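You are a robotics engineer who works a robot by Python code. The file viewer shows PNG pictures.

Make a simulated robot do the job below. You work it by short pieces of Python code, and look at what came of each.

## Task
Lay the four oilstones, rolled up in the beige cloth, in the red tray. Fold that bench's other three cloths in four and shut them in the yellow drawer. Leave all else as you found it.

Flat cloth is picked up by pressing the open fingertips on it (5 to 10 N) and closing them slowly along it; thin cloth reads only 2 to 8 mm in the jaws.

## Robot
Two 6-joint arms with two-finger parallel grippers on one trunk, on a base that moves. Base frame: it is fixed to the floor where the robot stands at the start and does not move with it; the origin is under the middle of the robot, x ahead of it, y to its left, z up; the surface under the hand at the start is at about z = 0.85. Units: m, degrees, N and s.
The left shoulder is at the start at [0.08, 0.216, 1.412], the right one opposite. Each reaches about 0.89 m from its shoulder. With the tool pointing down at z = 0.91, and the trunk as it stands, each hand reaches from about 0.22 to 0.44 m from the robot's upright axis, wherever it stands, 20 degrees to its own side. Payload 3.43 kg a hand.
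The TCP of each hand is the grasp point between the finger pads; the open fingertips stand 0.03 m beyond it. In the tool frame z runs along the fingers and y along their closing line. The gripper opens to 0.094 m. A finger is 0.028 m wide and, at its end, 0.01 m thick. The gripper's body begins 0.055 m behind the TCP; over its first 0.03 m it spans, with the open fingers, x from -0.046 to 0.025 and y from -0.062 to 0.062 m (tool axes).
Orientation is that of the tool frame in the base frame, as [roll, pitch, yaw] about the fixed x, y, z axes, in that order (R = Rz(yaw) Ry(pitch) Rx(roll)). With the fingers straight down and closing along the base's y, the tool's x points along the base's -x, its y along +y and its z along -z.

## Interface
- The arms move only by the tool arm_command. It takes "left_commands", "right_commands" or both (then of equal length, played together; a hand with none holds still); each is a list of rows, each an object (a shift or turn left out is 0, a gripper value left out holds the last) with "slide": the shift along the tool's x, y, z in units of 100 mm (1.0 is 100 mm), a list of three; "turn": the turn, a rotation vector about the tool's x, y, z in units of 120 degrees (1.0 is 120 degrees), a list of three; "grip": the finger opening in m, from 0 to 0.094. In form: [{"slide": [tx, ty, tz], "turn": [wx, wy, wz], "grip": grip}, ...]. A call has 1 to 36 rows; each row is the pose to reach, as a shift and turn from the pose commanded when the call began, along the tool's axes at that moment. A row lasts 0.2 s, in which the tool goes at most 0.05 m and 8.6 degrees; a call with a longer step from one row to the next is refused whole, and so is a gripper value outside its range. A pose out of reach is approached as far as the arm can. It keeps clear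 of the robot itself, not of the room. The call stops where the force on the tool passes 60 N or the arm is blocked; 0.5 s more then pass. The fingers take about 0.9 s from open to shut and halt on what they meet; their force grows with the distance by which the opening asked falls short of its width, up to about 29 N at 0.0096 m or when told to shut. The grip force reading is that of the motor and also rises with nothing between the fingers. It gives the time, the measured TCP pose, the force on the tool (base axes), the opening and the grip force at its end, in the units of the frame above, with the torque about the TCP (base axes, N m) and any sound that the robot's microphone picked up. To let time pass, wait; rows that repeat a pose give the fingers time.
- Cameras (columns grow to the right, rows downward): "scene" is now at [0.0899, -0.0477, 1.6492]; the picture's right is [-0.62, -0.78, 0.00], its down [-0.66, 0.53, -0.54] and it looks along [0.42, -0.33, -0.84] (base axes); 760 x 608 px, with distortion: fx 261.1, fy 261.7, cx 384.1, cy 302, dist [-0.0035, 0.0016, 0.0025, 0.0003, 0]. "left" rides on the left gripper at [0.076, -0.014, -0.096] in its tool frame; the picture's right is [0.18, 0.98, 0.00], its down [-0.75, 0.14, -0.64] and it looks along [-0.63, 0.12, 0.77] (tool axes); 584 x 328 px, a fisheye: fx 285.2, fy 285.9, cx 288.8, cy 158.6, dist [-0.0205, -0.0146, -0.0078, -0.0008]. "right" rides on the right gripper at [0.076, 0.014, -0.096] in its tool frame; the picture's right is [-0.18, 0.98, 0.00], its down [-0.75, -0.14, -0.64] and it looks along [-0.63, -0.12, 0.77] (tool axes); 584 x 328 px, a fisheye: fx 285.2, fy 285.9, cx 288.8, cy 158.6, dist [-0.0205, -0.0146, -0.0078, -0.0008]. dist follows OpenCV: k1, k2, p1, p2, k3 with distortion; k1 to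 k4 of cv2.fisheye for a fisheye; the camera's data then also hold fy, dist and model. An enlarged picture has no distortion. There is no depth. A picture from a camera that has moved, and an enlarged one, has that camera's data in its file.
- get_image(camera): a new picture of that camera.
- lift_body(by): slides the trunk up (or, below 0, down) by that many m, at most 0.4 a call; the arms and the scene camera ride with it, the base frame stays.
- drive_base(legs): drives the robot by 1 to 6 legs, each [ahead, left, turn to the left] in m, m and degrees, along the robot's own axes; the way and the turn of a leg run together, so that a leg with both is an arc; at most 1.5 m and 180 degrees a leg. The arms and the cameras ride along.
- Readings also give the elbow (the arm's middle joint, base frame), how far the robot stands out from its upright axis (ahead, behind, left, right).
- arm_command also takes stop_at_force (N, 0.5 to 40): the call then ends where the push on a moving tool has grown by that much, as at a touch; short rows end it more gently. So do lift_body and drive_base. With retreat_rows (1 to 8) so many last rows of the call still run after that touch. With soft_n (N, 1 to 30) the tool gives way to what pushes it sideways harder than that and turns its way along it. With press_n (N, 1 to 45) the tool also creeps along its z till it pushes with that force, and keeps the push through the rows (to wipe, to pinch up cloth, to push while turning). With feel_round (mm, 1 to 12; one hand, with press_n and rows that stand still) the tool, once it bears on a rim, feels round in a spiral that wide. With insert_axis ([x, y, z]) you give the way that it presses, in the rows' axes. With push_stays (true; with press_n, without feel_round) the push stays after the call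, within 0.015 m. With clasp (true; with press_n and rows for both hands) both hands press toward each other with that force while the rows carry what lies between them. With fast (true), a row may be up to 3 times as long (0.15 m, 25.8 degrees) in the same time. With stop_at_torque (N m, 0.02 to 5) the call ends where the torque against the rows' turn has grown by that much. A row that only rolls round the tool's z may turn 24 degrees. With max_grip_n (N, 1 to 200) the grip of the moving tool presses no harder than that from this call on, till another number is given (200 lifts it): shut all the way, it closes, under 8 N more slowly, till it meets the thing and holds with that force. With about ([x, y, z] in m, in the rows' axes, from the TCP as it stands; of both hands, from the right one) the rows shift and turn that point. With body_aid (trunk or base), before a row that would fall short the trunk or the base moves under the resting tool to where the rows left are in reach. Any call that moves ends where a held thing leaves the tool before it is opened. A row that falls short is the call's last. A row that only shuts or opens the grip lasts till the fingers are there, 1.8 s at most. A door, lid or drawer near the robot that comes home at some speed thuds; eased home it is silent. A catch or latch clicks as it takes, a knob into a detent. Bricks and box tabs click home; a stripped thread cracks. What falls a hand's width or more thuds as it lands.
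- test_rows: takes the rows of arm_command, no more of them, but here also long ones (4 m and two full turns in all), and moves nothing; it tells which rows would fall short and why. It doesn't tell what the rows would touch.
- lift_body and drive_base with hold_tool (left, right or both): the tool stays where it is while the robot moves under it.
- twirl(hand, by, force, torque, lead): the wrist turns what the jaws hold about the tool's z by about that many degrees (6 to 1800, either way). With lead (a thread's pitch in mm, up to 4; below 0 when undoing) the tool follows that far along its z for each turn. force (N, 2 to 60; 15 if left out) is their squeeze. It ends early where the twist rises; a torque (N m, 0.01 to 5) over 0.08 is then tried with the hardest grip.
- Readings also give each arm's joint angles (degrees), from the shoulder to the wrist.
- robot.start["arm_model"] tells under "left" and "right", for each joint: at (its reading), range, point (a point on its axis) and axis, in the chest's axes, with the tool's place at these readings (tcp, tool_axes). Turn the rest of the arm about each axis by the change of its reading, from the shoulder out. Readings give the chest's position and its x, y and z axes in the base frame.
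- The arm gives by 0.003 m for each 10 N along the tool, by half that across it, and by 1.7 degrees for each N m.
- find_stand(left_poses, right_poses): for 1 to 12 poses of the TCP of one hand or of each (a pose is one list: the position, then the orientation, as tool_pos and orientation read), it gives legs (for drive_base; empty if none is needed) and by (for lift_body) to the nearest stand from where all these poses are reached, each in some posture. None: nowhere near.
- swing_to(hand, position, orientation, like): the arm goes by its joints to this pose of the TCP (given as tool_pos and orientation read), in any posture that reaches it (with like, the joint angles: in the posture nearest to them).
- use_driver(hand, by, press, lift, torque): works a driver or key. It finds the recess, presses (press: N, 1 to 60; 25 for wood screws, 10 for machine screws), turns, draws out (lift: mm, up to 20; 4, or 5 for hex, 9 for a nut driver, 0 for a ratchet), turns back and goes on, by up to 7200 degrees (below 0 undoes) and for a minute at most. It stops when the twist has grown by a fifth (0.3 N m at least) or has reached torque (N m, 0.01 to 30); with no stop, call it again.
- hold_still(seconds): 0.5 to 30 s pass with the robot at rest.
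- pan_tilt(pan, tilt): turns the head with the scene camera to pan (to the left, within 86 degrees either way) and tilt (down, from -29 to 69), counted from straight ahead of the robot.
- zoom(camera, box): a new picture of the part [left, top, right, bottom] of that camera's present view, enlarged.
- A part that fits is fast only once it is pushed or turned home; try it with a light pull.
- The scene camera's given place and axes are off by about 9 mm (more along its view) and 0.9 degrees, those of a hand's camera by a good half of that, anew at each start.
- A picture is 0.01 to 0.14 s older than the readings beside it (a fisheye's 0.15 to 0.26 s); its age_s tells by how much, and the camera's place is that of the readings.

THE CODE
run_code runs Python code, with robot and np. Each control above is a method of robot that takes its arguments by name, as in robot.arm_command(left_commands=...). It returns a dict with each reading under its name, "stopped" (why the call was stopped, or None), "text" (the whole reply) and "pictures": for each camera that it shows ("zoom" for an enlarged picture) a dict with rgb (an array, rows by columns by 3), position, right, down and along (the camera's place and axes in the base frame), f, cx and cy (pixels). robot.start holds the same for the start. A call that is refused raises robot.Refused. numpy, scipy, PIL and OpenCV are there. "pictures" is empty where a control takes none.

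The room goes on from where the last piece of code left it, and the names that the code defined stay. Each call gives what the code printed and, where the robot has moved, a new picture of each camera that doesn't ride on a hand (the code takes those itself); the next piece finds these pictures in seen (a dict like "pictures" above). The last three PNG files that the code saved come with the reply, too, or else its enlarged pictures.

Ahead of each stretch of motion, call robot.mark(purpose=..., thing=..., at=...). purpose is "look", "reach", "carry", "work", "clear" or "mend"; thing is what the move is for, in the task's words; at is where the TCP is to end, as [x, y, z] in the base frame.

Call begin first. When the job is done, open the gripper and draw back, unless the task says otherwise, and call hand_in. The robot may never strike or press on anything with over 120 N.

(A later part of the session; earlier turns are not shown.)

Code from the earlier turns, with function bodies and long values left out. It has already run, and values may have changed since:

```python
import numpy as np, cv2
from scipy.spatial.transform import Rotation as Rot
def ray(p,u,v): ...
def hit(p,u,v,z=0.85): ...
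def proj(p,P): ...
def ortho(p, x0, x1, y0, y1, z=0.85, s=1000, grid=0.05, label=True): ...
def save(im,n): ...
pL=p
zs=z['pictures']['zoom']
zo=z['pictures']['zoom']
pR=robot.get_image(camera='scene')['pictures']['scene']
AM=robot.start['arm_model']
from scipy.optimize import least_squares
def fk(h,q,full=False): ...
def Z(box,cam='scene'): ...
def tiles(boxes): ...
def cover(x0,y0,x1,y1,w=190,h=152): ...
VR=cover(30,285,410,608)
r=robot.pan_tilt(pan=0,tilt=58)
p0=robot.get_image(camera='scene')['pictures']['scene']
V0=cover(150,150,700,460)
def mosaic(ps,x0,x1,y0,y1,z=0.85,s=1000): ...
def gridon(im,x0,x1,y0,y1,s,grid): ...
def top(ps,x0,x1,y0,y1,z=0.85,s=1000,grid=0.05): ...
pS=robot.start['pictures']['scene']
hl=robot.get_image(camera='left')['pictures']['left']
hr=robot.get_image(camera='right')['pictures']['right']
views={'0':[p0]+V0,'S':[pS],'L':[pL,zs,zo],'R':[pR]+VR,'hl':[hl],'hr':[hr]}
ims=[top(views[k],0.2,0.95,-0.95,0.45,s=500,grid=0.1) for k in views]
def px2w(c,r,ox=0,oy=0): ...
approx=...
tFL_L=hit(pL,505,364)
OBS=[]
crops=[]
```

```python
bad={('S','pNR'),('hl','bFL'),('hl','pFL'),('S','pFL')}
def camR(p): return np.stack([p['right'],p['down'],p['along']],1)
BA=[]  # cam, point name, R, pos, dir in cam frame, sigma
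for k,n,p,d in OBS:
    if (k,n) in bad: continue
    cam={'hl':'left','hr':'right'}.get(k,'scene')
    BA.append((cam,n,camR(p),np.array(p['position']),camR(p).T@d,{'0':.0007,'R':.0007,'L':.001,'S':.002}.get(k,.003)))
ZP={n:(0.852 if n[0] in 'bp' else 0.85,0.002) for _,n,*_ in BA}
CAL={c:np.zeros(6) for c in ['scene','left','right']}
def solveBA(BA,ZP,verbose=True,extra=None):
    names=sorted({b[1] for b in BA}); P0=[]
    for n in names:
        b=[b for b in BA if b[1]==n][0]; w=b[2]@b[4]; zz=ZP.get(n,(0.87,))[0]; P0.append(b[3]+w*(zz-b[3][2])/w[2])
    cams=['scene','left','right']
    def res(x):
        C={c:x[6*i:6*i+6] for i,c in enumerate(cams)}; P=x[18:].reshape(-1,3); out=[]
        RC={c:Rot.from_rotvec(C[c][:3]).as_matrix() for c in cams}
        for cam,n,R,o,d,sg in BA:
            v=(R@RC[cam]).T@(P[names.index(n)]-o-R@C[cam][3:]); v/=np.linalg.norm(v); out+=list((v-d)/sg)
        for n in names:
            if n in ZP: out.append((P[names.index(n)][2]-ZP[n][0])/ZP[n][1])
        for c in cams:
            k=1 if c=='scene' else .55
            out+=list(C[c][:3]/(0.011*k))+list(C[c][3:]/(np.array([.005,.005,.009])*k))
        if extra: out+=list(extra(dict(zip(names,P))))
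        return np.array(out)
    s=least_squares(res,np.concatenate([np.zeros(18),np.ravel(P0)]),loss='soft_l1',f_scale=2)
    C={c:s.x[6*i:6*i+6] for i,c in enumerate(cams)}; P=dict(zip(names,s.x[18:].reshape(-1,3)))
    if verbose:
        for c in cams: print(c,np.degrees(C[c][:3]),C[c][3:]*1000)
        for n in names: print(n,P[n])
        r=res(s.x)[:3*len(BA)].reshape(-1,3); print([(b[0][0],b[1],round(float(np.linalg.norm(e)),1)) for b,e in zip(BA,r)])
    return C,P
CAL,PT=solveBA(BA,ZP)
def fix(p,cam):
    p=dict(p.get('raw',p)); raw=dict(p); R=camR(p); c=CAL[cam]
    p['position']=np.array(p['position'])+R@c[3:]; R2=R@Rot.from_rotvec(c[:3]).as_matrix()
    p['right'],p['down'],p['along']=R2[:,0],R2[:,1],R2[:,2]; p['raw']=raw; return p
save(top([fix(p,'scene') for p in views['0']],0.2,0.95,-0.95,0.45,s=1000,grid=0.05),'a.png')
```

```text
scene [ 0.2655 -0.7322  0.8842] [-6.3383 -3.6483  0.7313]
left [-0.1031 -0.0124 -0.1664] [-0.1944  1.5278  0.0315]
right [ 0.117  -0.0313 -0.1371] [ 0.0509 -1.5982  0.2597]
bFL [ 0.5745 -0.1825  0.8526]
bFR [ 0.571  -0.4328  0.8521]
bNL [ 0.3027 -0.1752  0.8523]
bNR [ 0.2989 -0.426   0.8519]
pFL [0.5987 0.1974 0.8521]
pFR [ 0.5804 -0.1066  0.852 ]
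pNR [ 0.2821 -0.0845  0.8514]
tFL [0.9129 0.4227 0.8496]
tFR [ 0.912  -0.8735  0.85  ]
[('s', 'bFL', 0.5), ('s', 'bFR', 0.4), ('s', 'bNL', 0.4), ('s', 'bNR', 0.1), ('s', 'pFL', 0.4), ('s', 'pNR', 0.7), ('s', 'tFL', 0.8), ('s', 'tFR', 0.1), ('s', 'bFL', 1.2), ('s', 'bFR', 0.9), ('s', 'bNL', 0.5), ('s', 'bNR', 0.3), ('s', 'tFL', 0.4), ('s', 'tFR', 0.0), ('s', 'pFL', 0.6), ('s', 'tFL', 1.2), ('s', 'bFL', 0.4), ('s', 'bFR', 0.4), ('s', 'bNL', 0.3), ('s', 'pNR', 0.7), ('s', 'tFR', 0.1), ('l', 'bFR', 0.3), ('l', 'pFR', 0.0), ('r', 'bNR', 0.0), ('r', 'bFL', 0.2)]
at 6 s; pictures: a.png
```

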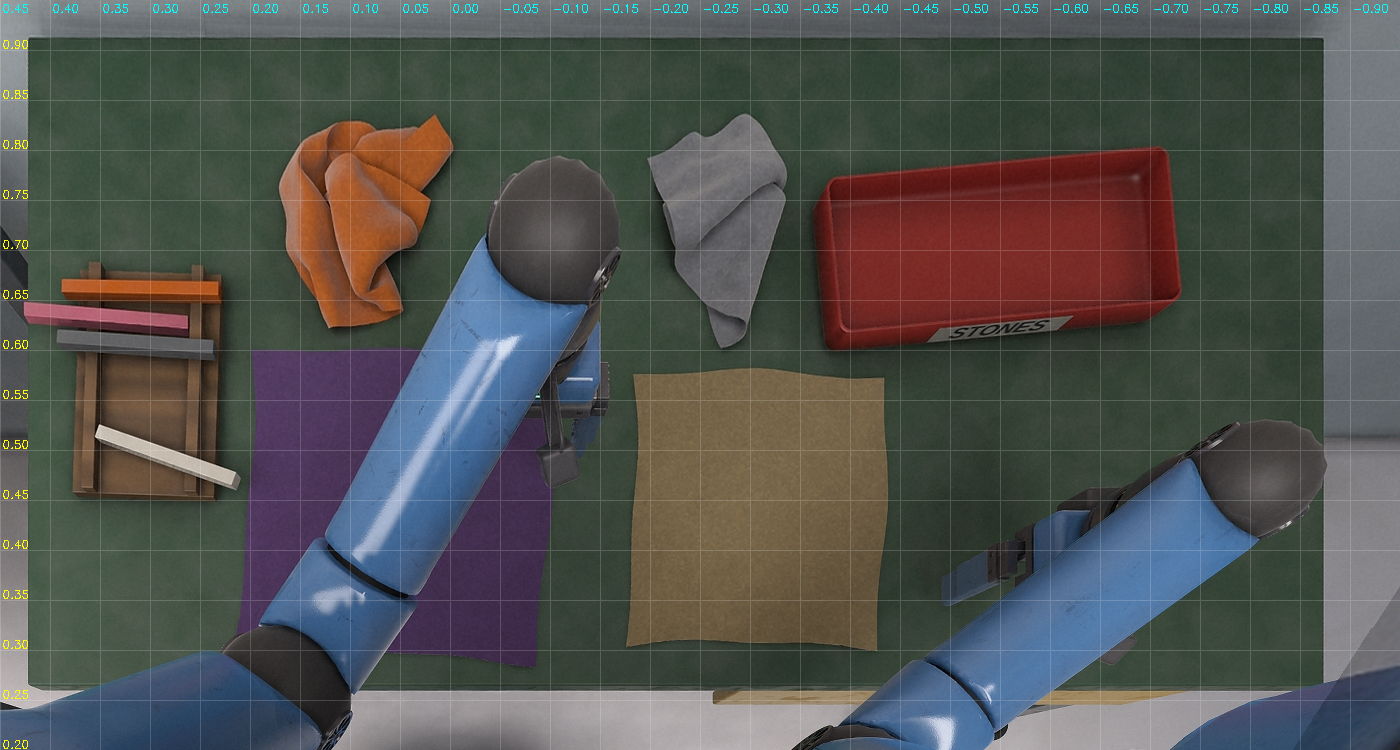

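```python
ST={'r':robot.start}
def upd(r): ST['r']=r; return r
upd(robot.get_image(camera='scene')) if False else None
ST['r']=r
def pose(h):
    r=ST['r']; return np.array(r[h+'_tool_pos'],float),Rot.from_euler('xyz',r[h+'_orientation'],degrees=True)
def down(yaw,tilt=0,tdir=0):
    # fingers down, tool x (camera side) toward heading yaw; fingers then leaned by tilt toward heading tdir
    R=Rot.from_euler('xyz',[180,0,yaw],degrees=True)
    if tilt: 
        a=np.radians(tdir); R=Rot.from_rotvec(np.radians(tilt)*np.array([np.sin(a),-np.cos(a),0]))*R
    return R
def ik(h,P,R,chest=None,head=0,q0=None):
    chest=np.array(ST['r']['chest position'] if chest is None else chest)
    Rc=Rot.from_euler('z',head,degrees=True)
    Pc=Rc.inv().apply(np.array(P)-chest); Rm=(Rc.inv()*R).as_matrix()
    idx=[0,1,3,4,5,6]; rg=np.array(AM[h]['range'])[idx]
    def res(x):
        q=np.zeros(7); q[idx]=x; p,Rt=fk(h,q); return np.r_[(p-Pc)*10,Rot.from_matrix(Rt@Rm.T).as_rotvec()]
    best=None
    for q7 in ([0,120,-120] if q0 is None else [None]):
        x0=np.array([0,20,80,0,-90,q7]) if q0 is None else np.clip(np.array(q0)[idx],rg[:,0]+.1,rg[:,1]-.1)
        s=least_squares(res,x0,bounds=(rg[:,0],rg[:,1]),x_scale=50)
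        if best is None or s.cost<best.cost-1e-9: best=s
        if best.cost<1e-8: break
    q=np.zeros(7); q[idx]=best.x; el=Rc.apply(fk(h,q,True)[2][3])+chest
    return q.round(0),round(float(np.sqrt(2*best.cost)),3),el.round(3)
def rowof(P0,R0,P,R,g=None):
    d={'slide':[float(v) for v in R0.inv().apply(np.array(P)-P0)/0.1],'turn':[float(v) for v in np.degrees((R0.inv()*R).as_rotvec())/120]}
    if g is not None: d['grip']=float(np.clip(g,0,0.094))
    return d
for by,cz in [(-0.12,1.30),(-0.15,1.30),(-0.15,1.27)]:
    print(by,cz)
    for nm,h,P,R in [('orange','left',[0.645,0.295,0.91],down(90)),('orange up','left',[0.645,0.295,0.97],down(90)),('white','left',[0.48,0.27,0.90],down(72)),('put near','left',[0.385,-0.303,0.89],down(90)),('put far','left',[0.49,-0.303,0.89],down(90)),('putfar up','left',[0.49,-0.303,0.96],down(90)),('near edge L','left',[0.31,-0.23,0.88],down(90)),('far edge L','left',[0.57,-0.23,0.88],down(90)),('near edge R','right',[0.31,-0.38,0.88],down(-90)),('tray','right',[0.69,-0.53,0.95],down(-86))]:
        print('  ',nm,*ik(h,P,R,[0,by,cz]))
zz=fix(Z([265,275,345,355]),'scene'); save(zz['rgb'],'a.png')
```

```text
-0.12 1.3
   orange [  19.   45.    0.   60.   -0. -105. -109.] 0.0 [0.346 0.19  1.071]
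   orange up [  19.   48.    0.   66.   -0. -113. -109.] 0.0 [0.356 0.193 1.084]
   white [  24.   14.    0.  109.   -0. -115. -132.] 0.145 [0.193 0.145 0.957]
   put near [ -53.   27.    0.   88.    0. -115.  -37.] 0.0 [ 0.2   -0.062  0.995]
   put far [ -44.   39.    0.   67.    0. -106.  -46.] 0.0 [ 0.264 -0.083  1.042]
   putfar up [ -44.   41.    0.   76.    0. -115.  -46.] 0.041 [ 0.271 -0.09   1.053]
   near edge L [ -55.    8.    0.  113.    0. -115.  -35.] 0.118 [0.13  0.025 0.946]
   far edge L [ -34.   42.    0.   60.    0. -102.  -56.] 0.0 [ 0.305 -0.054  1.056]
   near edge R [  11.  -18.    0.  140.    0. -115. -101.] 0.122 [ 0.001 -0.32   0.945]
   tray [  18.   56.    0.   45.    0. -101. -112.] 0.0 [ 0.386 -0.433  1.129]
-0.15 1.3
   orange [  22.   47.    0.   55.   -0. -103. -112.] 0.0 [0.35  0.175 1.082]
   orange up [  22.   50.    0.   62.   -0. -111. -112.] 0.0 [0.358 0.179 1.094]
   white [  27.   16.    0.  106.   -0. -115. -135.] 0.13 [0.202 0.128 0.963]
   put near [ -50.   22.    0.   95.    0. -115.  -40.] 0.049 [ 0.189 -0.067  0.979]
   put far [ -42.   35.    0.   74.    0. -109.  -48.] 0.0 [ 0.258 -0.094  1.026]
   putfar up [ -42.   36.    0.   85.   -0. -115.  -48.] 0.117 [ 0.26  -0.097  1.029]
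   near edge L [ -52.    4.    0.  118.    0. -115.  -38.] 0.133 [0.117 0.017 0.941]
   far edge L [ -31.   39.    0.   66.   -0. -105.  -59.] 0.0 [ 0.299 -0.066  1.041]
   near edge R [   4.  -19.    0.  141.    0. -115.  -94.] 0.119 [-0.004 -0.36   0.946]
   tray [  15.   54.    0.   50.    0. -104. -109.] 0.0 [ 0.384 -0.447  1.117]
-0.15 1.27
   orange [  22.   48.    0.   59.   -0. -107. -112.] 0.0 [0.354 0.177 1.057]
   orange up [  22.   51.    0.   64.   -0. -115. -112.] 0.005 [0.364 0.181 1.073]
   white [  27.   16.    0.  112.   -0. -115. -135.] 0.225 [0.199 0.126 0.931]
   put near [ -50.   21.    0.  102.    0. -115.  -40.] 0.151 [ 0.186 -0.062  0.946]
   put far [ -42.   37.    0.   77.    0. -114.  -48.] 0.0 [ 0.263 -0.099  1.002]
   putfar up [ -42.   35.    0.   91.   -0. -115.  -48.] 0.218 [ 0.258 -0.095  0.996]
   near edge L [ -52.    3.    0.  124.   -0. -115.  -38.] 0.226 [0.115 0.021 0.91 ]
   far edge L [ -31.   40.    0.   69.   -0. -109.  -59.] 0.0 [ 0.303 -0.069  1.016]
   near edge R [   4.  -20.    0.  146.    0. -115.  -94.] 0.206 [-0.009 -0.36   0.917]
   tray [  15.   55.    0.   53.    0. -108. -109.] 0.0 [ 0.387 -0.448  1.093]
at 6 s; pictures: a.png
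```

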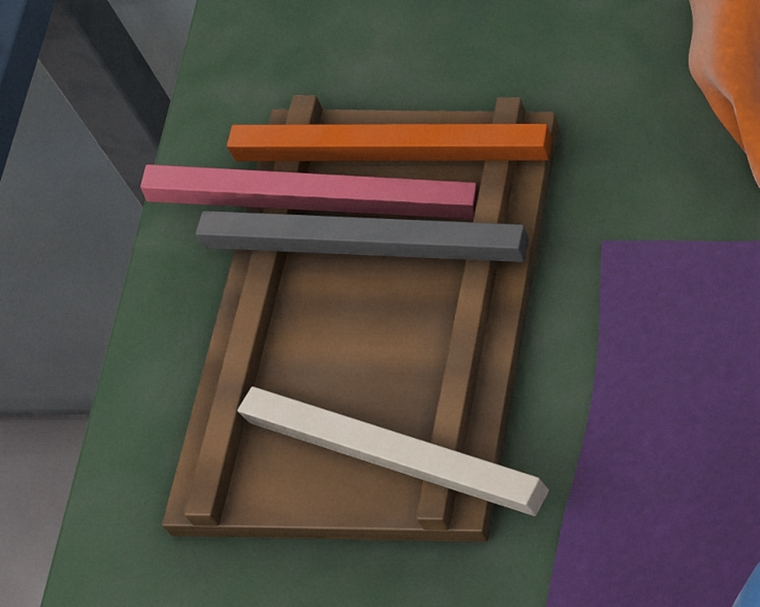

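```python
def tri(obs):
    A=np.zeros((3,3)); b=np.zeros(3)
    for p,u,v in obs:
        w=ray(p,u,v); M=np.eye(3)-np.outer(w,w); A+=M; b+=M@p['position']
    P=np.linalg.solve(A,b); return P,[round(float(np.linalg.norm(proj(p,P)[0]-[u,v])),1) for p,u,v in obs]
zsf=fix(zs,'scene')
S0={'orange':[(232,125),(548,124),(547,143),(229,143)],'pink':[(147,165),(475,183),(474,203),(141,184)],'grey':[(202,212),(524,225),(521,244),(196,232)],'white':[(250,387),(540,477),(528,497),(238,408)]}
S1={'orange':[(349,109),(563,302),(549,314),(335,121)],'pink':[(281,87),(480,290),(464,302),(266,99)],'grey':[(293,144),(495,354),(478,366),(277,155)],'white':[(237,278),(377,543),(355,549),(218,283)]}
for n in S0:
    for a,b in zip(S0[n],S1[n]): print(n,*tri([(zz,*a),(zsf,*b)]))
for n in ['orange','grey']:
  for zt in [0.88,0.885]:
    c=np.array([hit(zz,*a,zt) for a in S0[n]]); print(n,zt,c.mean(0),np.linalg.norm(c[0]-c[1]),np.linalg.norm(c[1]-c[2]))
# reach table
for dz in [0.35,0.40,0.45,0.50,0.55,0.60]:
    ok=[rr for rr in np.arange(0.14,0.70,0.02) if ik('left',[0.08+rr,0.216,1.4-dz],down(180),[0,0,1.4],q0=[0,20,0,80,0,-100,0])[1]<0.002]
    print(dz,round(min(ok),2) if ok else None,round(max(ok),2) if ok else None)
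```

```text
orange [0.6434 0.3695 0.8883] [0.2, 0.3]
orange [0.6456 0.2218 0.8816] [0.1, 0.3]
orange [0.6425 0.2245 0.8692] [1.4, 1.3]
orange [0.6351 0.3712 0.8829] [3.3, 2.7]
pink [0.6216 0.405  0.8882] [0.3, 0.3]
pink [0.6153 0.2533 0.8788] [1.0, 0.7]
pink [0.616  0.2585 0.8589] [0.9, 0.9]
pink [0.6081 0.4043 0.8898] [3.8, 2.9]
grey [0.5917 0.371  0.8945] [0.8, 0.5]
grey [0.587  0.2255 0.886 ] [0.4, 0.2]
grey [0.5838 0.2294 0.8723] [2.1, 2.0]
grey [0.5828 0.3738 0.8893] [1.9, 1.5]
white [0.5054 0.335  0.8873] [0.2, 0.0]
white [0.4579 0.2022 0.8932] [0.1, 0.2]
white [0.4509 0.2078 0.8869] [2.0, 1.9]
white [0.4995 0.3421 0.8784] [0.6, 0.6]
orange 0.88 [0.6428 0.2976 0.88  ] 0.1512438916800437 0.010929764844828096
orange 0.885 [0.6393 0.2957 0.885 ] 0.15026180964833405 0.010858793875054135
grey 0.88 [0.5903 0.3027 0.88  ] 0.15107499480314132 0.010205457422959214
grey 0.885 [0.5871 0.3008 0.885 ] 0.15009400948076757 0.010139189646792324
0.35 0.58 0.66
0.4 0.52 0.64
0.45 0.14 0.62
0.5 0.14 0.6
0.55 0.14 0.58
0.6 0.14 0.54
at 6 s; pictures: none, as the robot has not moved
```

```python
robot.mark(purpose='reach',thing='oilstones',at=[0.457,-0.178,0.981])
r=upd(robot.drive_base(legs=[[0,-0.12,0]])); print(r['text'])
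def scene(boxes=None):
    p=fix(robot.get_image(camera='scene')['pictures']['scene'],'scene'); return p
def SZ(x0,x1,y0,y1,z=0.86,zhi=None,n=1):
    # enlarged, calibrated scene picture(s) that cover a patch of the bench
    p=scene(); pts=[[x,y,zz_] for x in (x0,x1) for y in (y0,y1) for zz_ in ([z] if zhi is None else [z,zhi])]
    uv=proj(p,pts); a=np.clip(uv.min(0),0,[760,608]); b=np.clip(uv.max(0),0,[760,608])
    if n==1: return fix(Z([a[0],a[1],b[0],b[1]]),'scene')
    return [p]+[fix(t,'scene') for t in cover(a[0],a[1],b[0],b[1])]
def HC(h): return fix(robot.get_image(camera=h)['pictures'][h],h)
V=SZ(0.25,0.93,-0.9,0.44,n=2)
save(top(V,0.2,0.95,-0.95,0.45,s=1000,grid=0.05),'a.png')
```

```text
clock: 8.1
left_tool_pos: [0.4574, -0.1798, 0.981]
left_orientation: [179.9, 0.0, -180.0]
left_contact_force: [-0.2, 2.7, -1.7]
left_moment: [-0.43, -0.24, -0.09]
left_finger_gap: 0.0939
left_gripper_force: 0.0
left_joint angles: [-35.9, 20.7, 0.0, 94.3, 0.0, -115.0, 35.9]
left_elbow: [0.212, -0.0, 1.086]
right_tool_pos: [0.3505, -0.6545, 0.9064]
right_orientation: [179.9, 0.0, 180.0]
right_contact_force: [0.8, 1.7, 0.2]
right_moment: [-0.17, 0.21, -0.02]
right_finger_gap: 0.0939
right_gripper_force: 0.1
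right_joint angles: [49.5, 10.3, 0.0, 95.5, 0.0, -105.8, -49.5]
right_elbow: [0.146, -0.413, 1.062]
trunk travel left (down, up): [-0.743, 0.097]
robot x, y, heading: [-0.004, -0.1214, 0.3]
stands out: [0.51, 0.34, 0.34, 0.6]
chest position: [0.0002, -0.1225, 1.4115]
chest axes: [[1.0, -0.0004, -0.0002], [0.0004, 1.0, 0.0017], [0.0002, -0.0017, 1.0]]
head pan, tilt: [-0.1, 57.9]
at 8 s; pictures: scene, a.png
```

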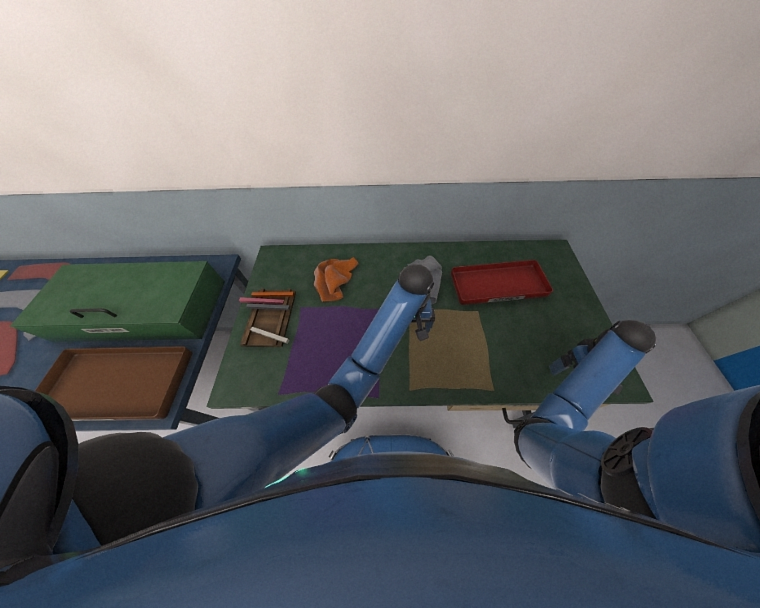

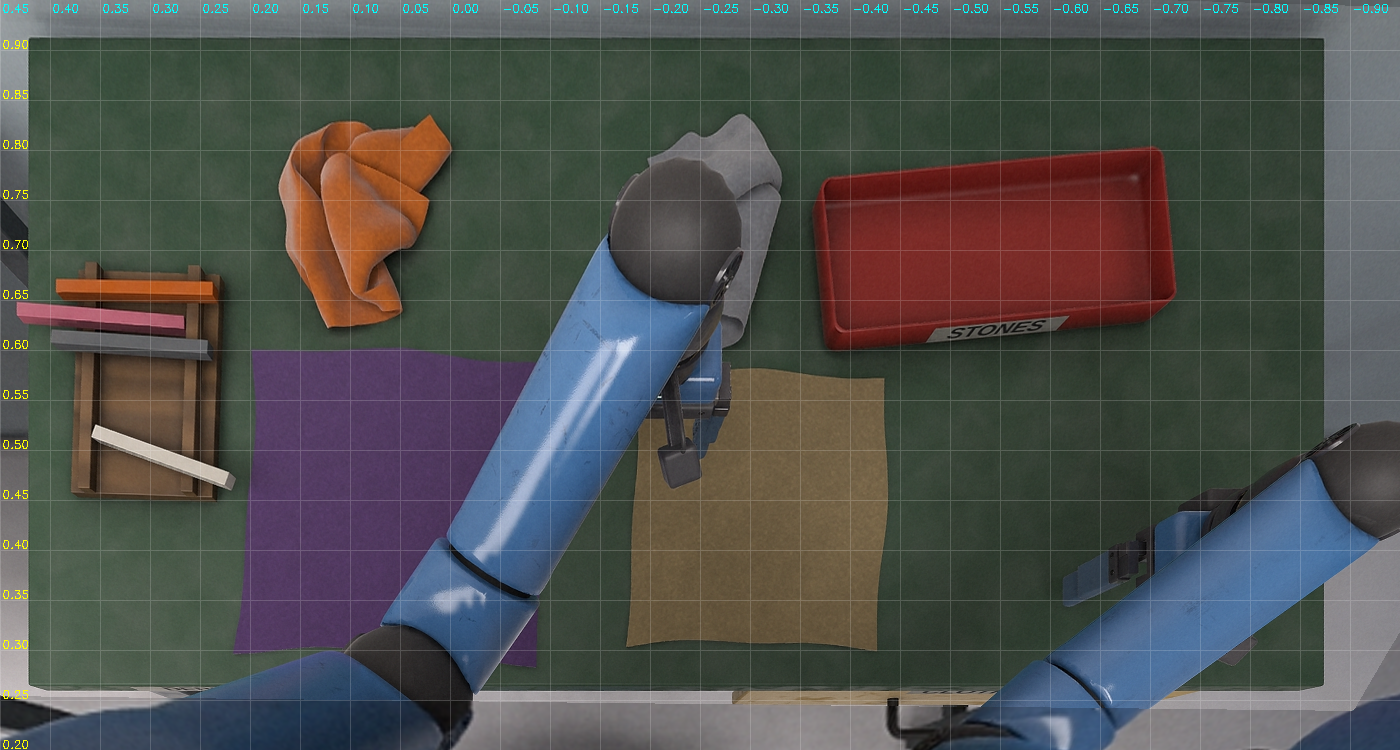

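```python
z2=fix(Z([228,275,308,355]),'scene'); save(z2['rgb'],'a.png')
save(Z([440,380,600,440])['rgb'],'b.png')
save(Z([200,380,320,440])['rgb'],'c.png')
```

```text
at 8 s; pictures: a.png, b.png, c.png
```

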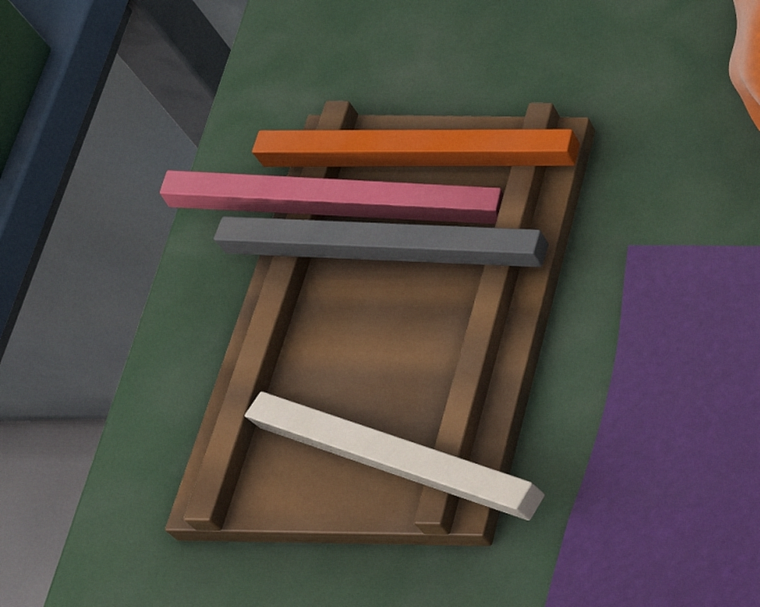

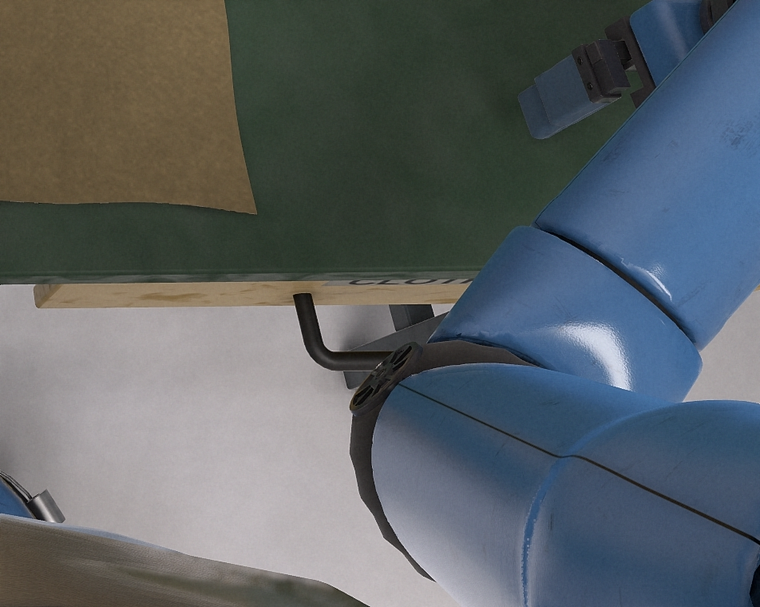

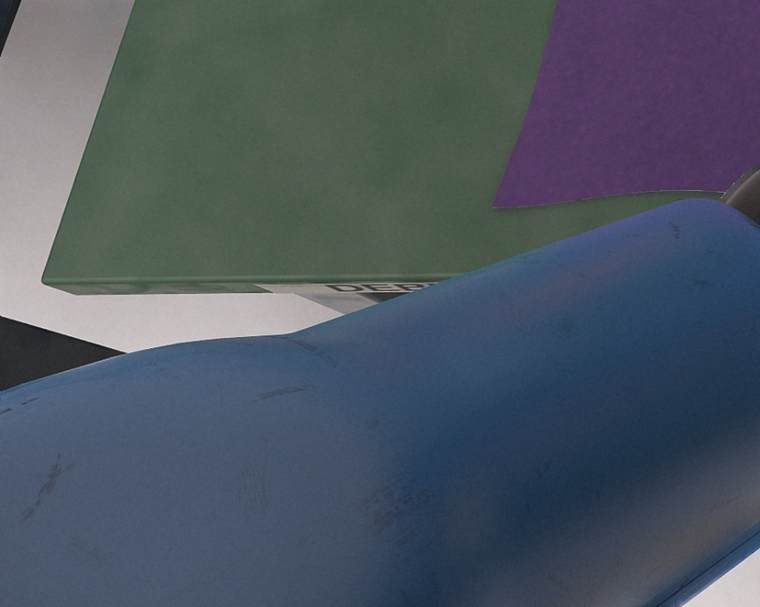

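```python
S2={'orange':[(259,131),(572,129),(568,148),(253,150)],'pink':[(168,171),(499,188),(495,208),(161,190)],'grey':[(223,218),(539,230),(534,251),(215,237)],'white':[(260,391),(533,483),(518,505),(245,412)]}
def boxpts(c,yaw,pitch,L=0.15,w=0.011):
    R=Rot.from_euler('z',yaw,degrees=True)*Rot.from_euler('x',pitch,degrees=True)
    return c+R.apply([[w/2,L/2,0],[w/2,-L/2,0],[-w/2,-L/2,0],[-w/2,L/2,0]])
SOBS={n:[(zz,S0[n]),(zsf,S1[n]),(z2,S2[n])] for n in S0}
def fitstone(n):
    def res(x):
        P=boxpts(x[:3],x[3],x[4],x[5],x[6]); return np.concatenate([(proj(p,P)-np.array(uv)).ravel() for p,uv in SOBS[n]])
    s=least_squares(res,[0.6,0.3,0.885,0,0,0.15,0.011],loss='soft_l1'); return s.x,np.abs(s.fun).max()
STN={}
for n in S0:
    STN[n],e=fitstone(n); print(n,STN[n],e)
def mkpath(P0,R0,g0,wps,vmax=0.042,wmax=7.5):
    # wps: list of (P,R,grip); corners are rounded, speed eases in and out
    Ps=[np.array(P0)]+[np.array(w[0],float) for w in wps]; Rs=[R0]
    for w in wps: Rs.append(w[1] if w[1] is not None else Rs[-1])
    gs=[g0]
    for w in wps: gs.append(w[2] if len(w)>2 and w[2] is not None else gs[-1])
    return Ps,Rs,gs
def seglen(Ps,Rs,vmax,wmax):
    return np.array([max(np.linalg.norm(Ps[i+1]-Ps[i])/vmax,np.degrees((Rs[i].inv()*Rs[i+1]).magnitude())/wmax,1e-3) for i in range(len(Ps)-1)])
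from scipy.interpolate import PchipInterpolator
def sample(Ps,Rs,gs,T,n):
    t=np.r_[0,np.cumsum(T)]; t/=t[-1]
    u=np.arange(1,n+1)/n
    # mild ease in/out
    a=min(0.45,1.5/n); s=np.where(u<a,u*u/(2*a),np.where(u>1-a,1-a-(1-u)**2/(2*a),u-a/2))/(1-a)
    Pi=PchipInterpolator(t,np.array(Ps))(s)
    k=np.clip(np.searchsorted(t,s-1e-9)-1,0,len(T)-1); f=(s-t[k])/(t[k+1]-t[k])
    Ri=[Rs[i]*Rot.from_rotvec((Rs[i].inv()*Rs[i+1]).as_rotvec()*ff) for i,ff in zip(k,f)]
    gi=np.interp(s,t,gs)
    return Pi,Ri,gi
CMD={}; GR={'left':0.094,'right':0.094}
def cur(h):
    P,R=pose(h)
    if h in CMD and np.linalg.norm(CMD[h][0]-P)<0.004 and np.degrees((CMD[h][1].inv()*R).magnitude())<1.5: return CMD[h]
    return P,R
def plan(left=None,right=None,v=0.042,w=7.5,hold=0,n=None):
    hs={h:x for h,x in (('left',left),('right',right)) if x is not None}
    D={h:mkpath(*cur(h),GR[h],x) for h,x in hs.items()}
    Ts={h:seglen(D[h][0],D[h][1],v,w) for h in hs}
    if len(hs)==2 and len(left)==len(right):
        T=np.maximum(Ts['left'],Ts['right']); Ts={h:T for h in hs}
    n=n or int(np.ceil(max(t.sum() for t in Ts.values())+1.2))
    while True:
        out={}; ok=True
        for h in hs:
            Pi,Ri,gi=sample(*D[h],Ts[h],n); P0,R0=D[h][0][0],D[h][1][0]
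            PP=np.vstack([P0,Pi]); RR=[R0]+Ri
            if np.linalg.norm(np.diff(PP,axis=0),axis=1).max()>0.049 or max(np.degrees((RR[i].inv()*RR[i+1]).magnitude()) for i in range(n))>8.5: ok=False
            chg=any(abs(g-D[h][2][0])>1e-6 for g in D[h][2])
            rows=[rowof(P0,R0,P,R,g if chg else None) for P,R,g in zip(Pi,Ri,gi)]
            out[h+'_commands']=rows+[rows[-1]]*hold
        if ok: break
        n+=1
    return out,{h:(D[h][0][-1],D[h][1][-1],D[h][2][-1]) for h in hs}
def brief(r,hs=('left','right')):
    s='t=%.1f stopped=%s'%(r['clock'],r['stopped'])
    for h in hs: s+='\n %s %s %s F=%s gap=%.4f gf=%.1f'%(h,np.array(r[h+'_tool_pos']),np.array(r[h+'_orientation']),np.array(r[h+'_contact_force']),r[h+'_finger_gap'],r[h+'_gripper_force'])
    known=('clock','left_','right_','trunk travel','robot x','stands out','chest ','head pan')
    ex=[l for l in r['text'].split('\n') if not l.startswith(known)]
    print(s,*ex,sep='\n ')
def test(left=None,right=None,**k):
    c,_=plan(left,right,**k); t=robot.test_rows(**c); print(len(list(c.values())[0]),'rows:',t['text'][:700]); return t
def go(left=None,right=None,v=0.042,w=7.5,hold=0,n=None,quiet=False,**kw):
    c,end=plan(left,right,v,w,hold,n); r=upd(robot.arm_command(**c,**kw))
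    for h,(P,R,g) in end.items():
        GR[h]=g
        if r['stopped'] or 'press_n' in kw or 'soft_n' in kw: CMD.pop(h,None)
        else: CMD[h]=(P,R)
    if not quiet or r['stopped']: brief(r,list(end))
    return r
def grip(left=None,right=None,rows=1,quiet=False,**kw):
    c={h+'_commands':[{'grip':g}]*rows for h,g in (('left',left),('right',right)) if g is not None}
    r=upd(robot.arm_command(**c,**kw))
    for h,g in (('left',left),('right',right)):
        if g is not None: GR[h]=g
    if not quiet: brief(r,[k.split('_')[0] for k in c])
    return r
def stoneR(n):
    x=STN[n]; return Rot.from_euler('z',x[3],degrees=True)*Rot.from_euler('x',x[4],degrees=True)*down(90)
c=STN['white'][:3]; Rw=stoneR('white')
test(left=[(c+Rw.apply([0,0,-0.075]),Rw,0.04)])
for n in STN: print(n,ik('left',STN[n][:3]+[0,0,0.024],stoneR(n)))
```

```text
orange [ 0.6389  0.2957  0.8852 -0.3622  0.7995  0.1488  0.0109] 3.1033963813000014
pink [ 0.6133  0.3291  0.8826 -0.2989  7.089   0.1498  0.0112] 3.428479793642964
grey [ 0.5867  0.3007  0.8853 -4.0823 -0.4945  0.1501  0.011 ] 2.928867532341201
white [  0.4798   0.2728   0.8839 -21.1743  -6.0896   0.1471   0.0111] 3.2183896692228586
17 rows: left hand would fall short: row 3, 4, 5, 6, 7, 8, 9, 10, 11, 12, 13, 14, 15, 16, 17 (row 3: joint 5 at its end (1 is at the shoulder); short by 0.03 m and 7.0 degrees; the last pose is in reach with the trunk moved by 0.05 m; with body_aid the robot looks for a place from which the rows are in reach)
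orange (array([  20.,   44.,    0.,   40.,   -1.,  -85., -110.]), 0.0, array([0.344, 0.188, 1.179]))
pink (array([  22.,   39.,    0.,   50.,   -7.,  -86., -112.]), 0.0, array([0.318, 0.187, 1.153]))
grey (array([  22.,   33.,    0.,   61.,    0.,  -94., -116.]), 0.0, array([0.292, 0.181, 1.128]))
white (array([  26.,   16.,    0.,   87.,    4., -108., -136.]), 0.0, array([0.203, 0.153, 1.074]))
at 8 s; pictures: scene
```

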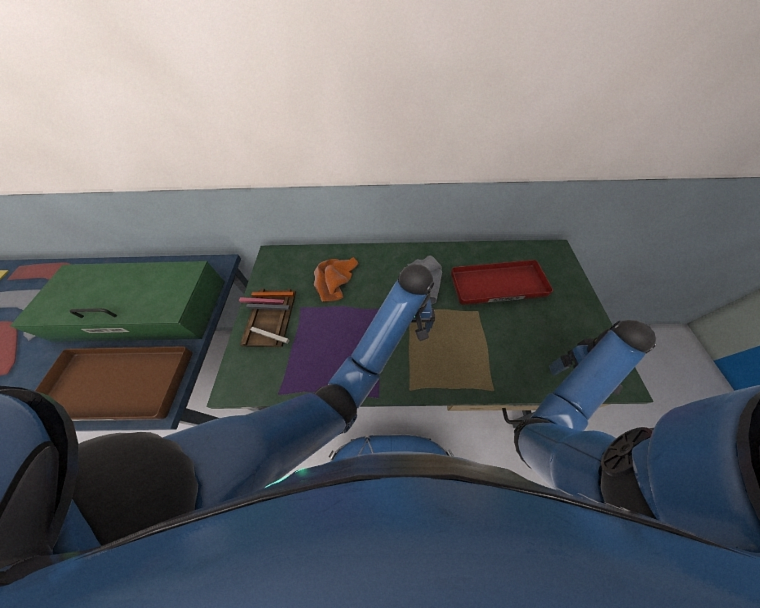

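```python
c=STN['white'][:3]; Rw=stoneR('white')
wp=[([0.505,0.0,0.958],down(135),0.06),(c+Rw.apply([0,0,-0.064]),Rw,0.04)]
t=test(left=wp)
if 'short' not in t['text']:
    robot.mark(purpose='reach',thing='white oilstone',at=list(c+Rw.apply([0,0,-0.024])))
    go(left=wp,hold=1)
    h1=HC('left'); im=h1['rgb'].copy()
    for n in STN:
        for u,v in proj(h1,boxpts(STN[n][:3],*STN[n][3:])): cv2.circle(im,(int(round(u)),int(round(v))),1,(0,255,0),-1)
    save(cv2.resize(im,None,fx=2,fy=2,interpolation=cv2.INTER_CUBIC),'a.png')
```

```text
17 rows: every row is in reach
t=12.0 stopped=None
 left [0.4823 0.2814 0.9474] [179.9   6.3  68.8] F=[-0.8  1.3 -0.9] gap=0.0403 gf=0.1
 left joints allow a turn about the tool's z of: [30.0, -300.0]
at 12 s; pictures: scene, a.png
```

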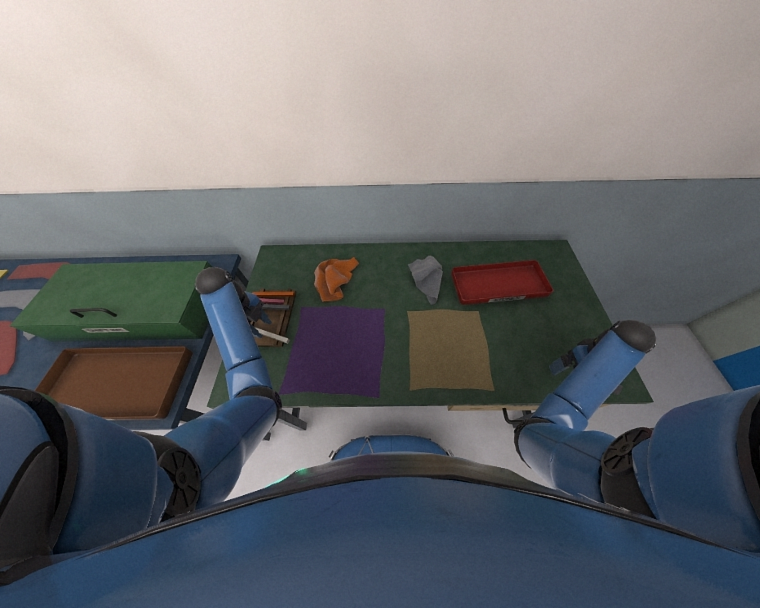

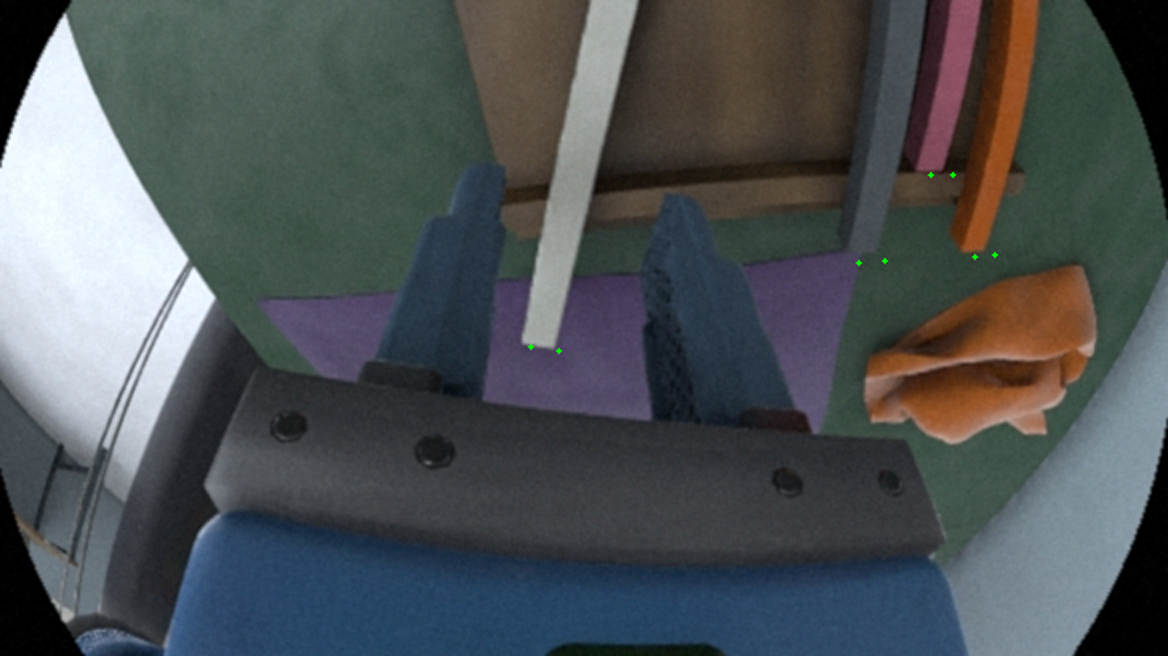

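```python
hA=fix(Z([200,0,380,200],'left'),'left'); hB=fix(Z([390,0,560,150],'left'),'left')
save(hA['rgb'],'a.png'); save(hB['rgb'],'b.png')
z3=fix(Z([228,275,308,355]),'scene'); save(z3['rgb'],'c.png')
V1=SZ(0.25,0.93,-0.9,0.44,n=2)
print(hA['rgb'].shape,hB['rgb'].shape)
```

```text
(584, 584, 3) (584, 584, 3)
at 12 s; pictures: a.png, b.png, c.png
```

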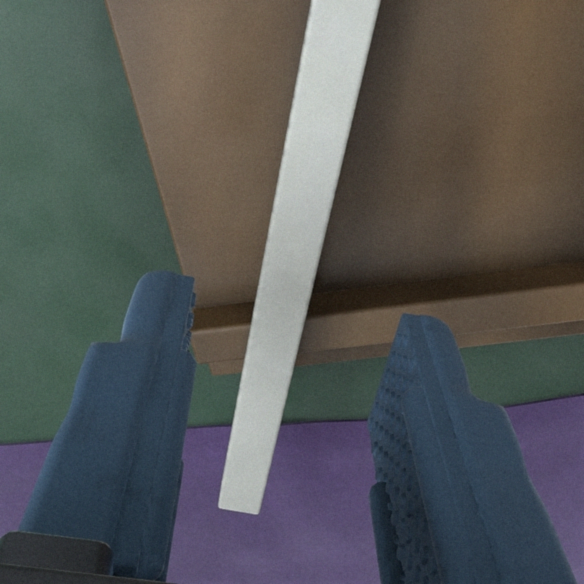

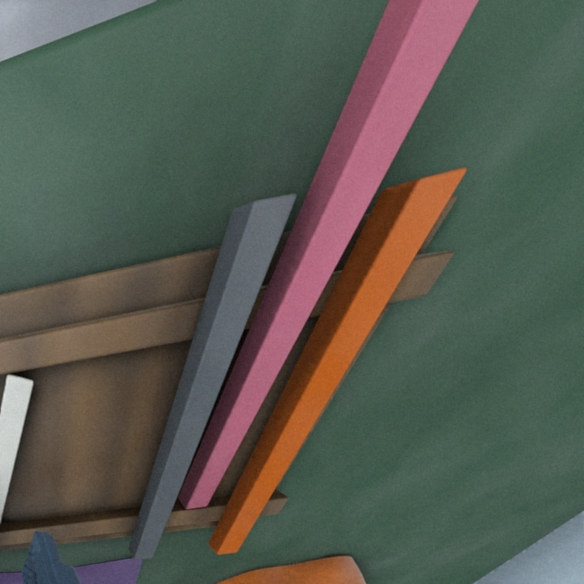

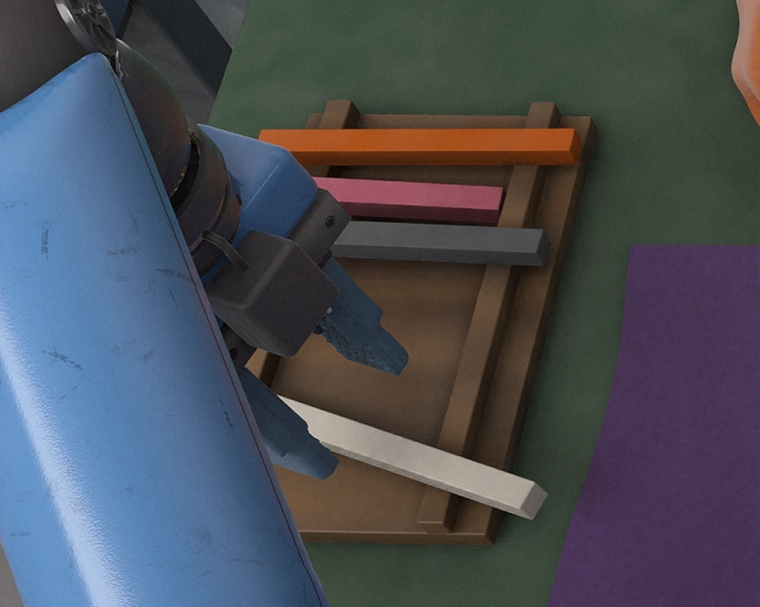

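```python
def addobs(cam,name,p,u,v,sg):
    raw=p.get('raw',p); R=camR(raw); BA.append((cam,name,R,np.array(raw['position']),R.T@ray(raw,u,v),sg))
BA0=list(BA)
for n in S0:
    for p,uv in SOBS[n]:
        for i,(u,v) in enumerate(uv): addobs('scene',f'{n}{i}',p,u,v,0.001)
for nm,u,v in [('grey0',296,194),('grey3',254,201),('grey1',153,557),('grey2',137,558),('orange0',466,168),('orange3',424,177),('orange1',236,552),('orange2',217,554),('pink1',207,505),('pink2',186,508),('white3',7,375),('white0',34,380)]: addobs('left',nm,hB,u,v,0.003)
addobs('left','white2',hA,219,508,.002); addobs('left','white1',hA,259,514,.002)
addobs('left','pFL',h1,857/2-.25,252/2-.25,.004)
addobs('left','tipA',hA,194,277,.003); addobs('left','tipB',hA,403,315,.003)
Pt,Rt=pose('left'); gp=ST['r']['left_finger_gap']
def extra(P):
    out=[]
    for n in S0:
        c=[P[f'{n}{i}'] for i in range(4)]
        out+=list((c[0]-c[1]+c[2]-c[3])/0.0005); out+=[(c[0][2]-c[3][2])/0.0003]
    for n in ['orange','grey']: out.append((P[n+'0'][2]-P[n+'1'][2])/0.0003)
    out.append((P['orange0'][2]-P['grey0'][2])/0.0003)
    a=Rt.inv().apply(P['tipA']-Pt); b=Rt.inv().apply(P['tipB']-Pt)
    out+=[(a[1]+gp/2)/0.0005,(b[1]-gp/2)/0.0005,(a[2]-0.03)/0.001,(b[2]-0.03)/0.001,(a[0]-0.006)/0.003,(a[0]-b[0])/0.0005]
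    return out
ZP['tipA']=(0.917,0.05); ZP['tipB']=(0.917,0.05)
CAL,PT=solveBA(BA,ZP,extra=extra)
print(Rt.inv().apply(PT['tipA']-Pt),Rt.inv().apply(PT['tipB']-Pt))
for n in S0:
    c=np.array([PT[f'{n}{i}'] for i in range(4)]); d=(c[0]+c[3]-c[1]-c[2])/2
    STN[n]=np.r_[c.mean(0),np.degrees(np.arctan2(-d[0],d[1])),np.degrees(np.arcsin(d[2]/np.linalg.norm(d))),np.linalg.norm(d),np.linalg.norm(c[0]+c[1]-c[2]-c[3])/2]
    print(n,STN[n])
```

```text
scene [ 0.2269 -0.7119  0.8591] [-6.7298 -3.261   1.6525]
left [-0.28    0.4079  0.0367] [-0.6311  2.479  -3.3909]
right [ 0.142  -0.0162 -0.1687] [ 0.3174 -1.8917 -0.0883]
bFL [ 0.5735 -0.1822  0.8526]
bFR [ 0.5703 -0.4322  0.852 ]
bNL [ 0.3022 -0.175   0.8523]
bNR [ 0.2984 -0.4256  0.8518]
grey0 [0.5972 0.3747 0.8837]
grey1 [0.5878 0.226  0.8837]
grey2 [0.5763 0.2268 0.8836]
grey3 [0.5855 0.3755 0.8837]
orange0 [0.6454 0.3707 0.8838]
orange1 [0.6429 0.221  0.8838]
orange2 [0.6315 0.221  0.8837]
orange3 [0.634  0.3707 0.8837]
pFL [0.5972 0.1972 0.8521]
pFR [ 0.5823 -0.1055  0.852 ]
pNR [ 0.2816 -0.0844  0.8514]
pink0 [0.6195 0.4039 0.8896]
pink1 [0.6183 0.2548 0.8722]
pink2 [0.6064 0.2547 0.8721]
pink3 [0.6076 0.4038 0.8896]
tFL [0.911  0.422  0.8496]
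tFR [ 0.9104 -0.8719  0.8501]
tipA [0.4672 0.2988 0.9158]
tipB [0.5054 0.2841 0.9164]
white0 [0.5124 0.3397 0.8732]
white1 [0.458  0.202  0.8922]
white2 [0.4468 0.2063 0.8922]
white3 [0.5011 0.3439 0.8733]
[('s', 'bFL', 0.5), ('s', 'bFR', 0.5), ('s', 'bNL', 0.4), ('s', 'bNR', 0.1), ('s', 'pFL', 0.1), ('s', 'pNR', 0.8), ('s', 'tFL', 0.8), ('s', 'tFR', 0.3), ('s', 'bFL', 1.1), ('s', 'bFR', 0.8), ('s', 'bNL', 0.5), ('s', 'bNR', 0.3), ('s', 'tFL', 0.3), ('s', 'tFR', 0.2), ('s', 'pFL', 1.4), ('s', 'tFL', 1.2), ('s', 'bFL', 0.3), ('s', 'bFR', 0.4), ('s', 'bNL', 0.3), ('s', 'pNR', 0.8), ('s', 'tFR', 0.2), ('l', 'bFR', 0.4), ('l', 'pFR', 0.0), ('r', 'bNR', 0.0), ('r', 'bFL', 0.3), ('s', 'orange0', 0.4), ('s', 'orange1', 0.2), ('s', 'orange2', 1.0), ('s', 'orange3', 0.8), ('s', 'orange0', 0.3), ('s', 'orange1', 0.4), ('s', 'orange2', 0.8), ('s', 'orange3', 1.7), ('s', 'orange0', 0.4), ('s', 'orange1', 0.1), ('s', 'orange2', 0.5), ('s', 'orange3', 0.1), ('s', 'pink0', 0.3), ('s', 'pink1', 0.5), ('s', 'pink2', 0.8), ('s', 'pink3', 1.1), ('s', 'pink0', 0.2), ('s', 'pink1', 1.2), ('s', 'pink2', 0.8), ('s', 'pink3', 1.8), ('s', 'pink0', 0.3), ('s', 'pink1', 0.5), ('s', 'pink2', 0.4), ('s', 'pink3', 0.9), ('s', 'grey0', 0.9), ('s', 'grey1', 0.8), ('s', 'grey2', 1.0), ('s', 'grey3', 0.6), ('s', 'grey0', 1.1), ('s', 'grey1', 0.4), ('s', 'grey2', 1.0), ('s', 'grey3', 0.7), ('s', 'grey0', 0.6), ('s', 'grey1', 0.8), ('s', 'grey2', 0.4), ('s', 'grey3', 0.6), ('s', 'white0', 1.3), ('s', 'white1', 0.6), ('s', 'white2', 1.7), ('s', 'white3', 0.2), ('s', 'white0', 0.7), ('s', 'white1', 0.2), ('s', 'white2', 0.5), ('s', 'white3', 0.7), ('s', 'white0', 0.5), ('s', 'white1', 1.2), ('s', 'white2', 0.4), ('s', 'white3', 0.6), ('l', 'grey0', 0.7), ('l', 'grey3', 0.6), ('l', 'grey1', 0.1), ('l', 'grey2',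 1.1), ('l', 'orange0', 0.4), ('l', 'orange3', 0.6), ('l', 'orange1', 0.1), ('l', 'orange2', 0.7), ('l', 'pink1', 0.1), ('l', 'pink2', 0.6), ('l', 'white3', 1.0), ('l', 'white0', 1.1), ('l', 'white2', 0.7), ('l', 'white1', 0.7), ('l', 'pFL', 1.6), ('l', 'tipA', 0.5), ('l', 'tipB', 0.7)]
[ 0.0142 -0.0204  0.0302] [0.0142 0.0205 0.0297]
orange [ 0.6385  0.2958  0.8837 -0.9614  0.0134  0.1496  0.0114]
pink [ 0.6129  0.3293  0.8809 -0.4498  6.677   0.1501  0.012 ]
grey [ 0.5867  0.3007  0.8837 -3.5851  0.0313  0.1491  0.0116]
white [  0.4796   0.273    0.8827 -21.5456  -7.3048   0.1492   0.012 ]
at 12 s; pictures: none, as the robot has not moved
```

```python
c=STN['white'][:3]; Rw=stoneR('white')
robot.mark(purpose='reach',thing='white oilstone',at=list(c+Rw.apply([0,0,-0.023])))
go(left=[(c+Rw.apply([0,0,-0.023]),Rw,0.028)],v=0.025)
grip(left=0.0)
h=HC('left'); hz=fix(Z([200,0,380,200],'left'),'left'); save(hz['rgb'],'a.png')
Rp=down(89.2); PUT=[np.array([0.505-0.0132*i,-0.305,0.8875]) for i in range(4)]
wp=[(c+[0.005,-0.005,0.058],Rw,None),([0.51,-0.02,0.95],Rp),(PUT[0]+[0,0.02,0.03],Rp),(PUT[0],Rp)]
test(left=wp); print(ik('left',PUT[0],Rp))
```

```text
t=13.1 stopped=None
 left [0.4807 0.2774 0.9045] [180.    7.3  68.3] F=[-0.1  1.3  0.6] gap=0.0281 gf=0.1
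 left joints allow a turn about the tool's z of: [30.0, -310.0]
t=13.8 stopped=None
 left [0.4808 0.2773 0.9046] [180.    7.3  68.3] F=[-0.4  0.8  0.9] gap=0.0122 gf=29.1
 left joints allow a turn about the tool's z of: [30.0, -310.0]
18 rows: every row is in reach
(array([-43.,  43.,   0.,  39.,   0., -82., -47.]), 0.0, array([ 0.28 , -0.093,  1.172]))
at 14 s; pictures: scene, a.png
```

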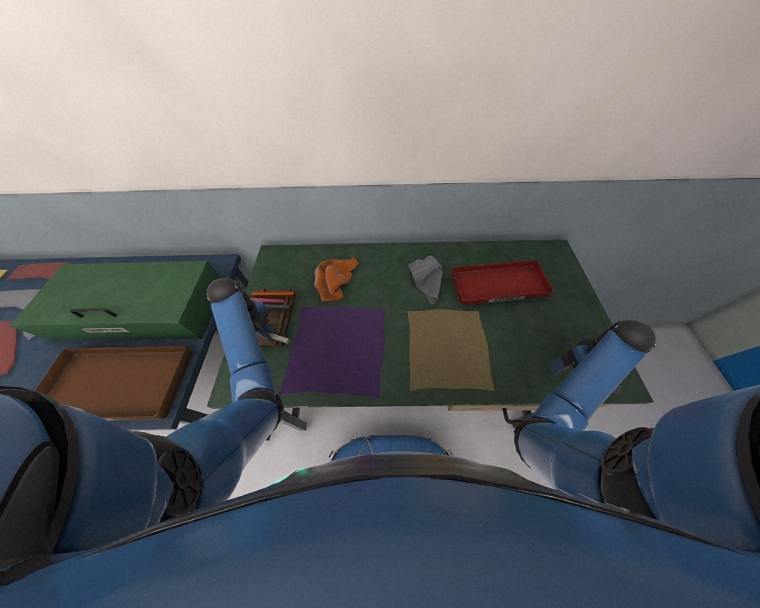

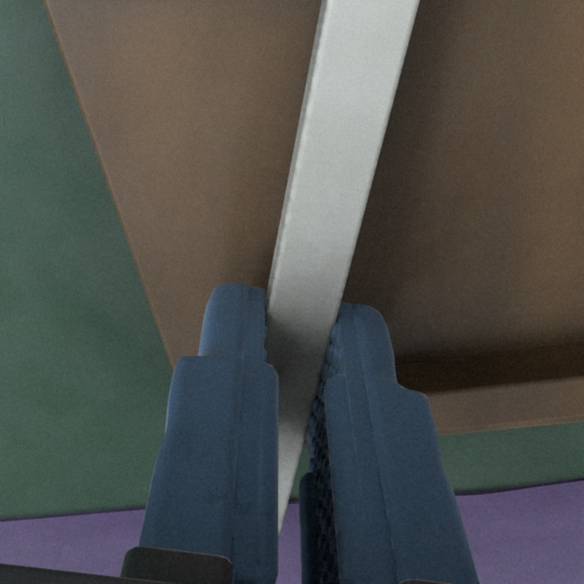

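```python
robot.mark(purpose='carry',thing='white oilstone',at=list(PUT[0]))
wp=[(c+[0.002,0.002,0.056],Rw,None),([0.51,-0.02,0.95],Rp),(PUT[0]+[0,0.012,0.028],Rp),(PUT[0]+[0,0,0.006],Rp)]
go(left=wp)
hz=fix(Z([200,0,380,200],'left'),'left'); save(hz['rgb'],'a.png')
s=SZ(0.42,0.62,-0.45,-0.15); save(s['rgb'],'b.png')
```

```text
t=18.0 stopped=None
 left [ 0.5051 -0.3038  0.8941] [180.    0.   88.9] F=[-0.1  0.5 -0.2] gap=0.0122 gf=28.8
 left joints allow a turn about the tool's z of: [120.0, -220.0]
at 18 s; pictures: scene, a.png, b.png
```

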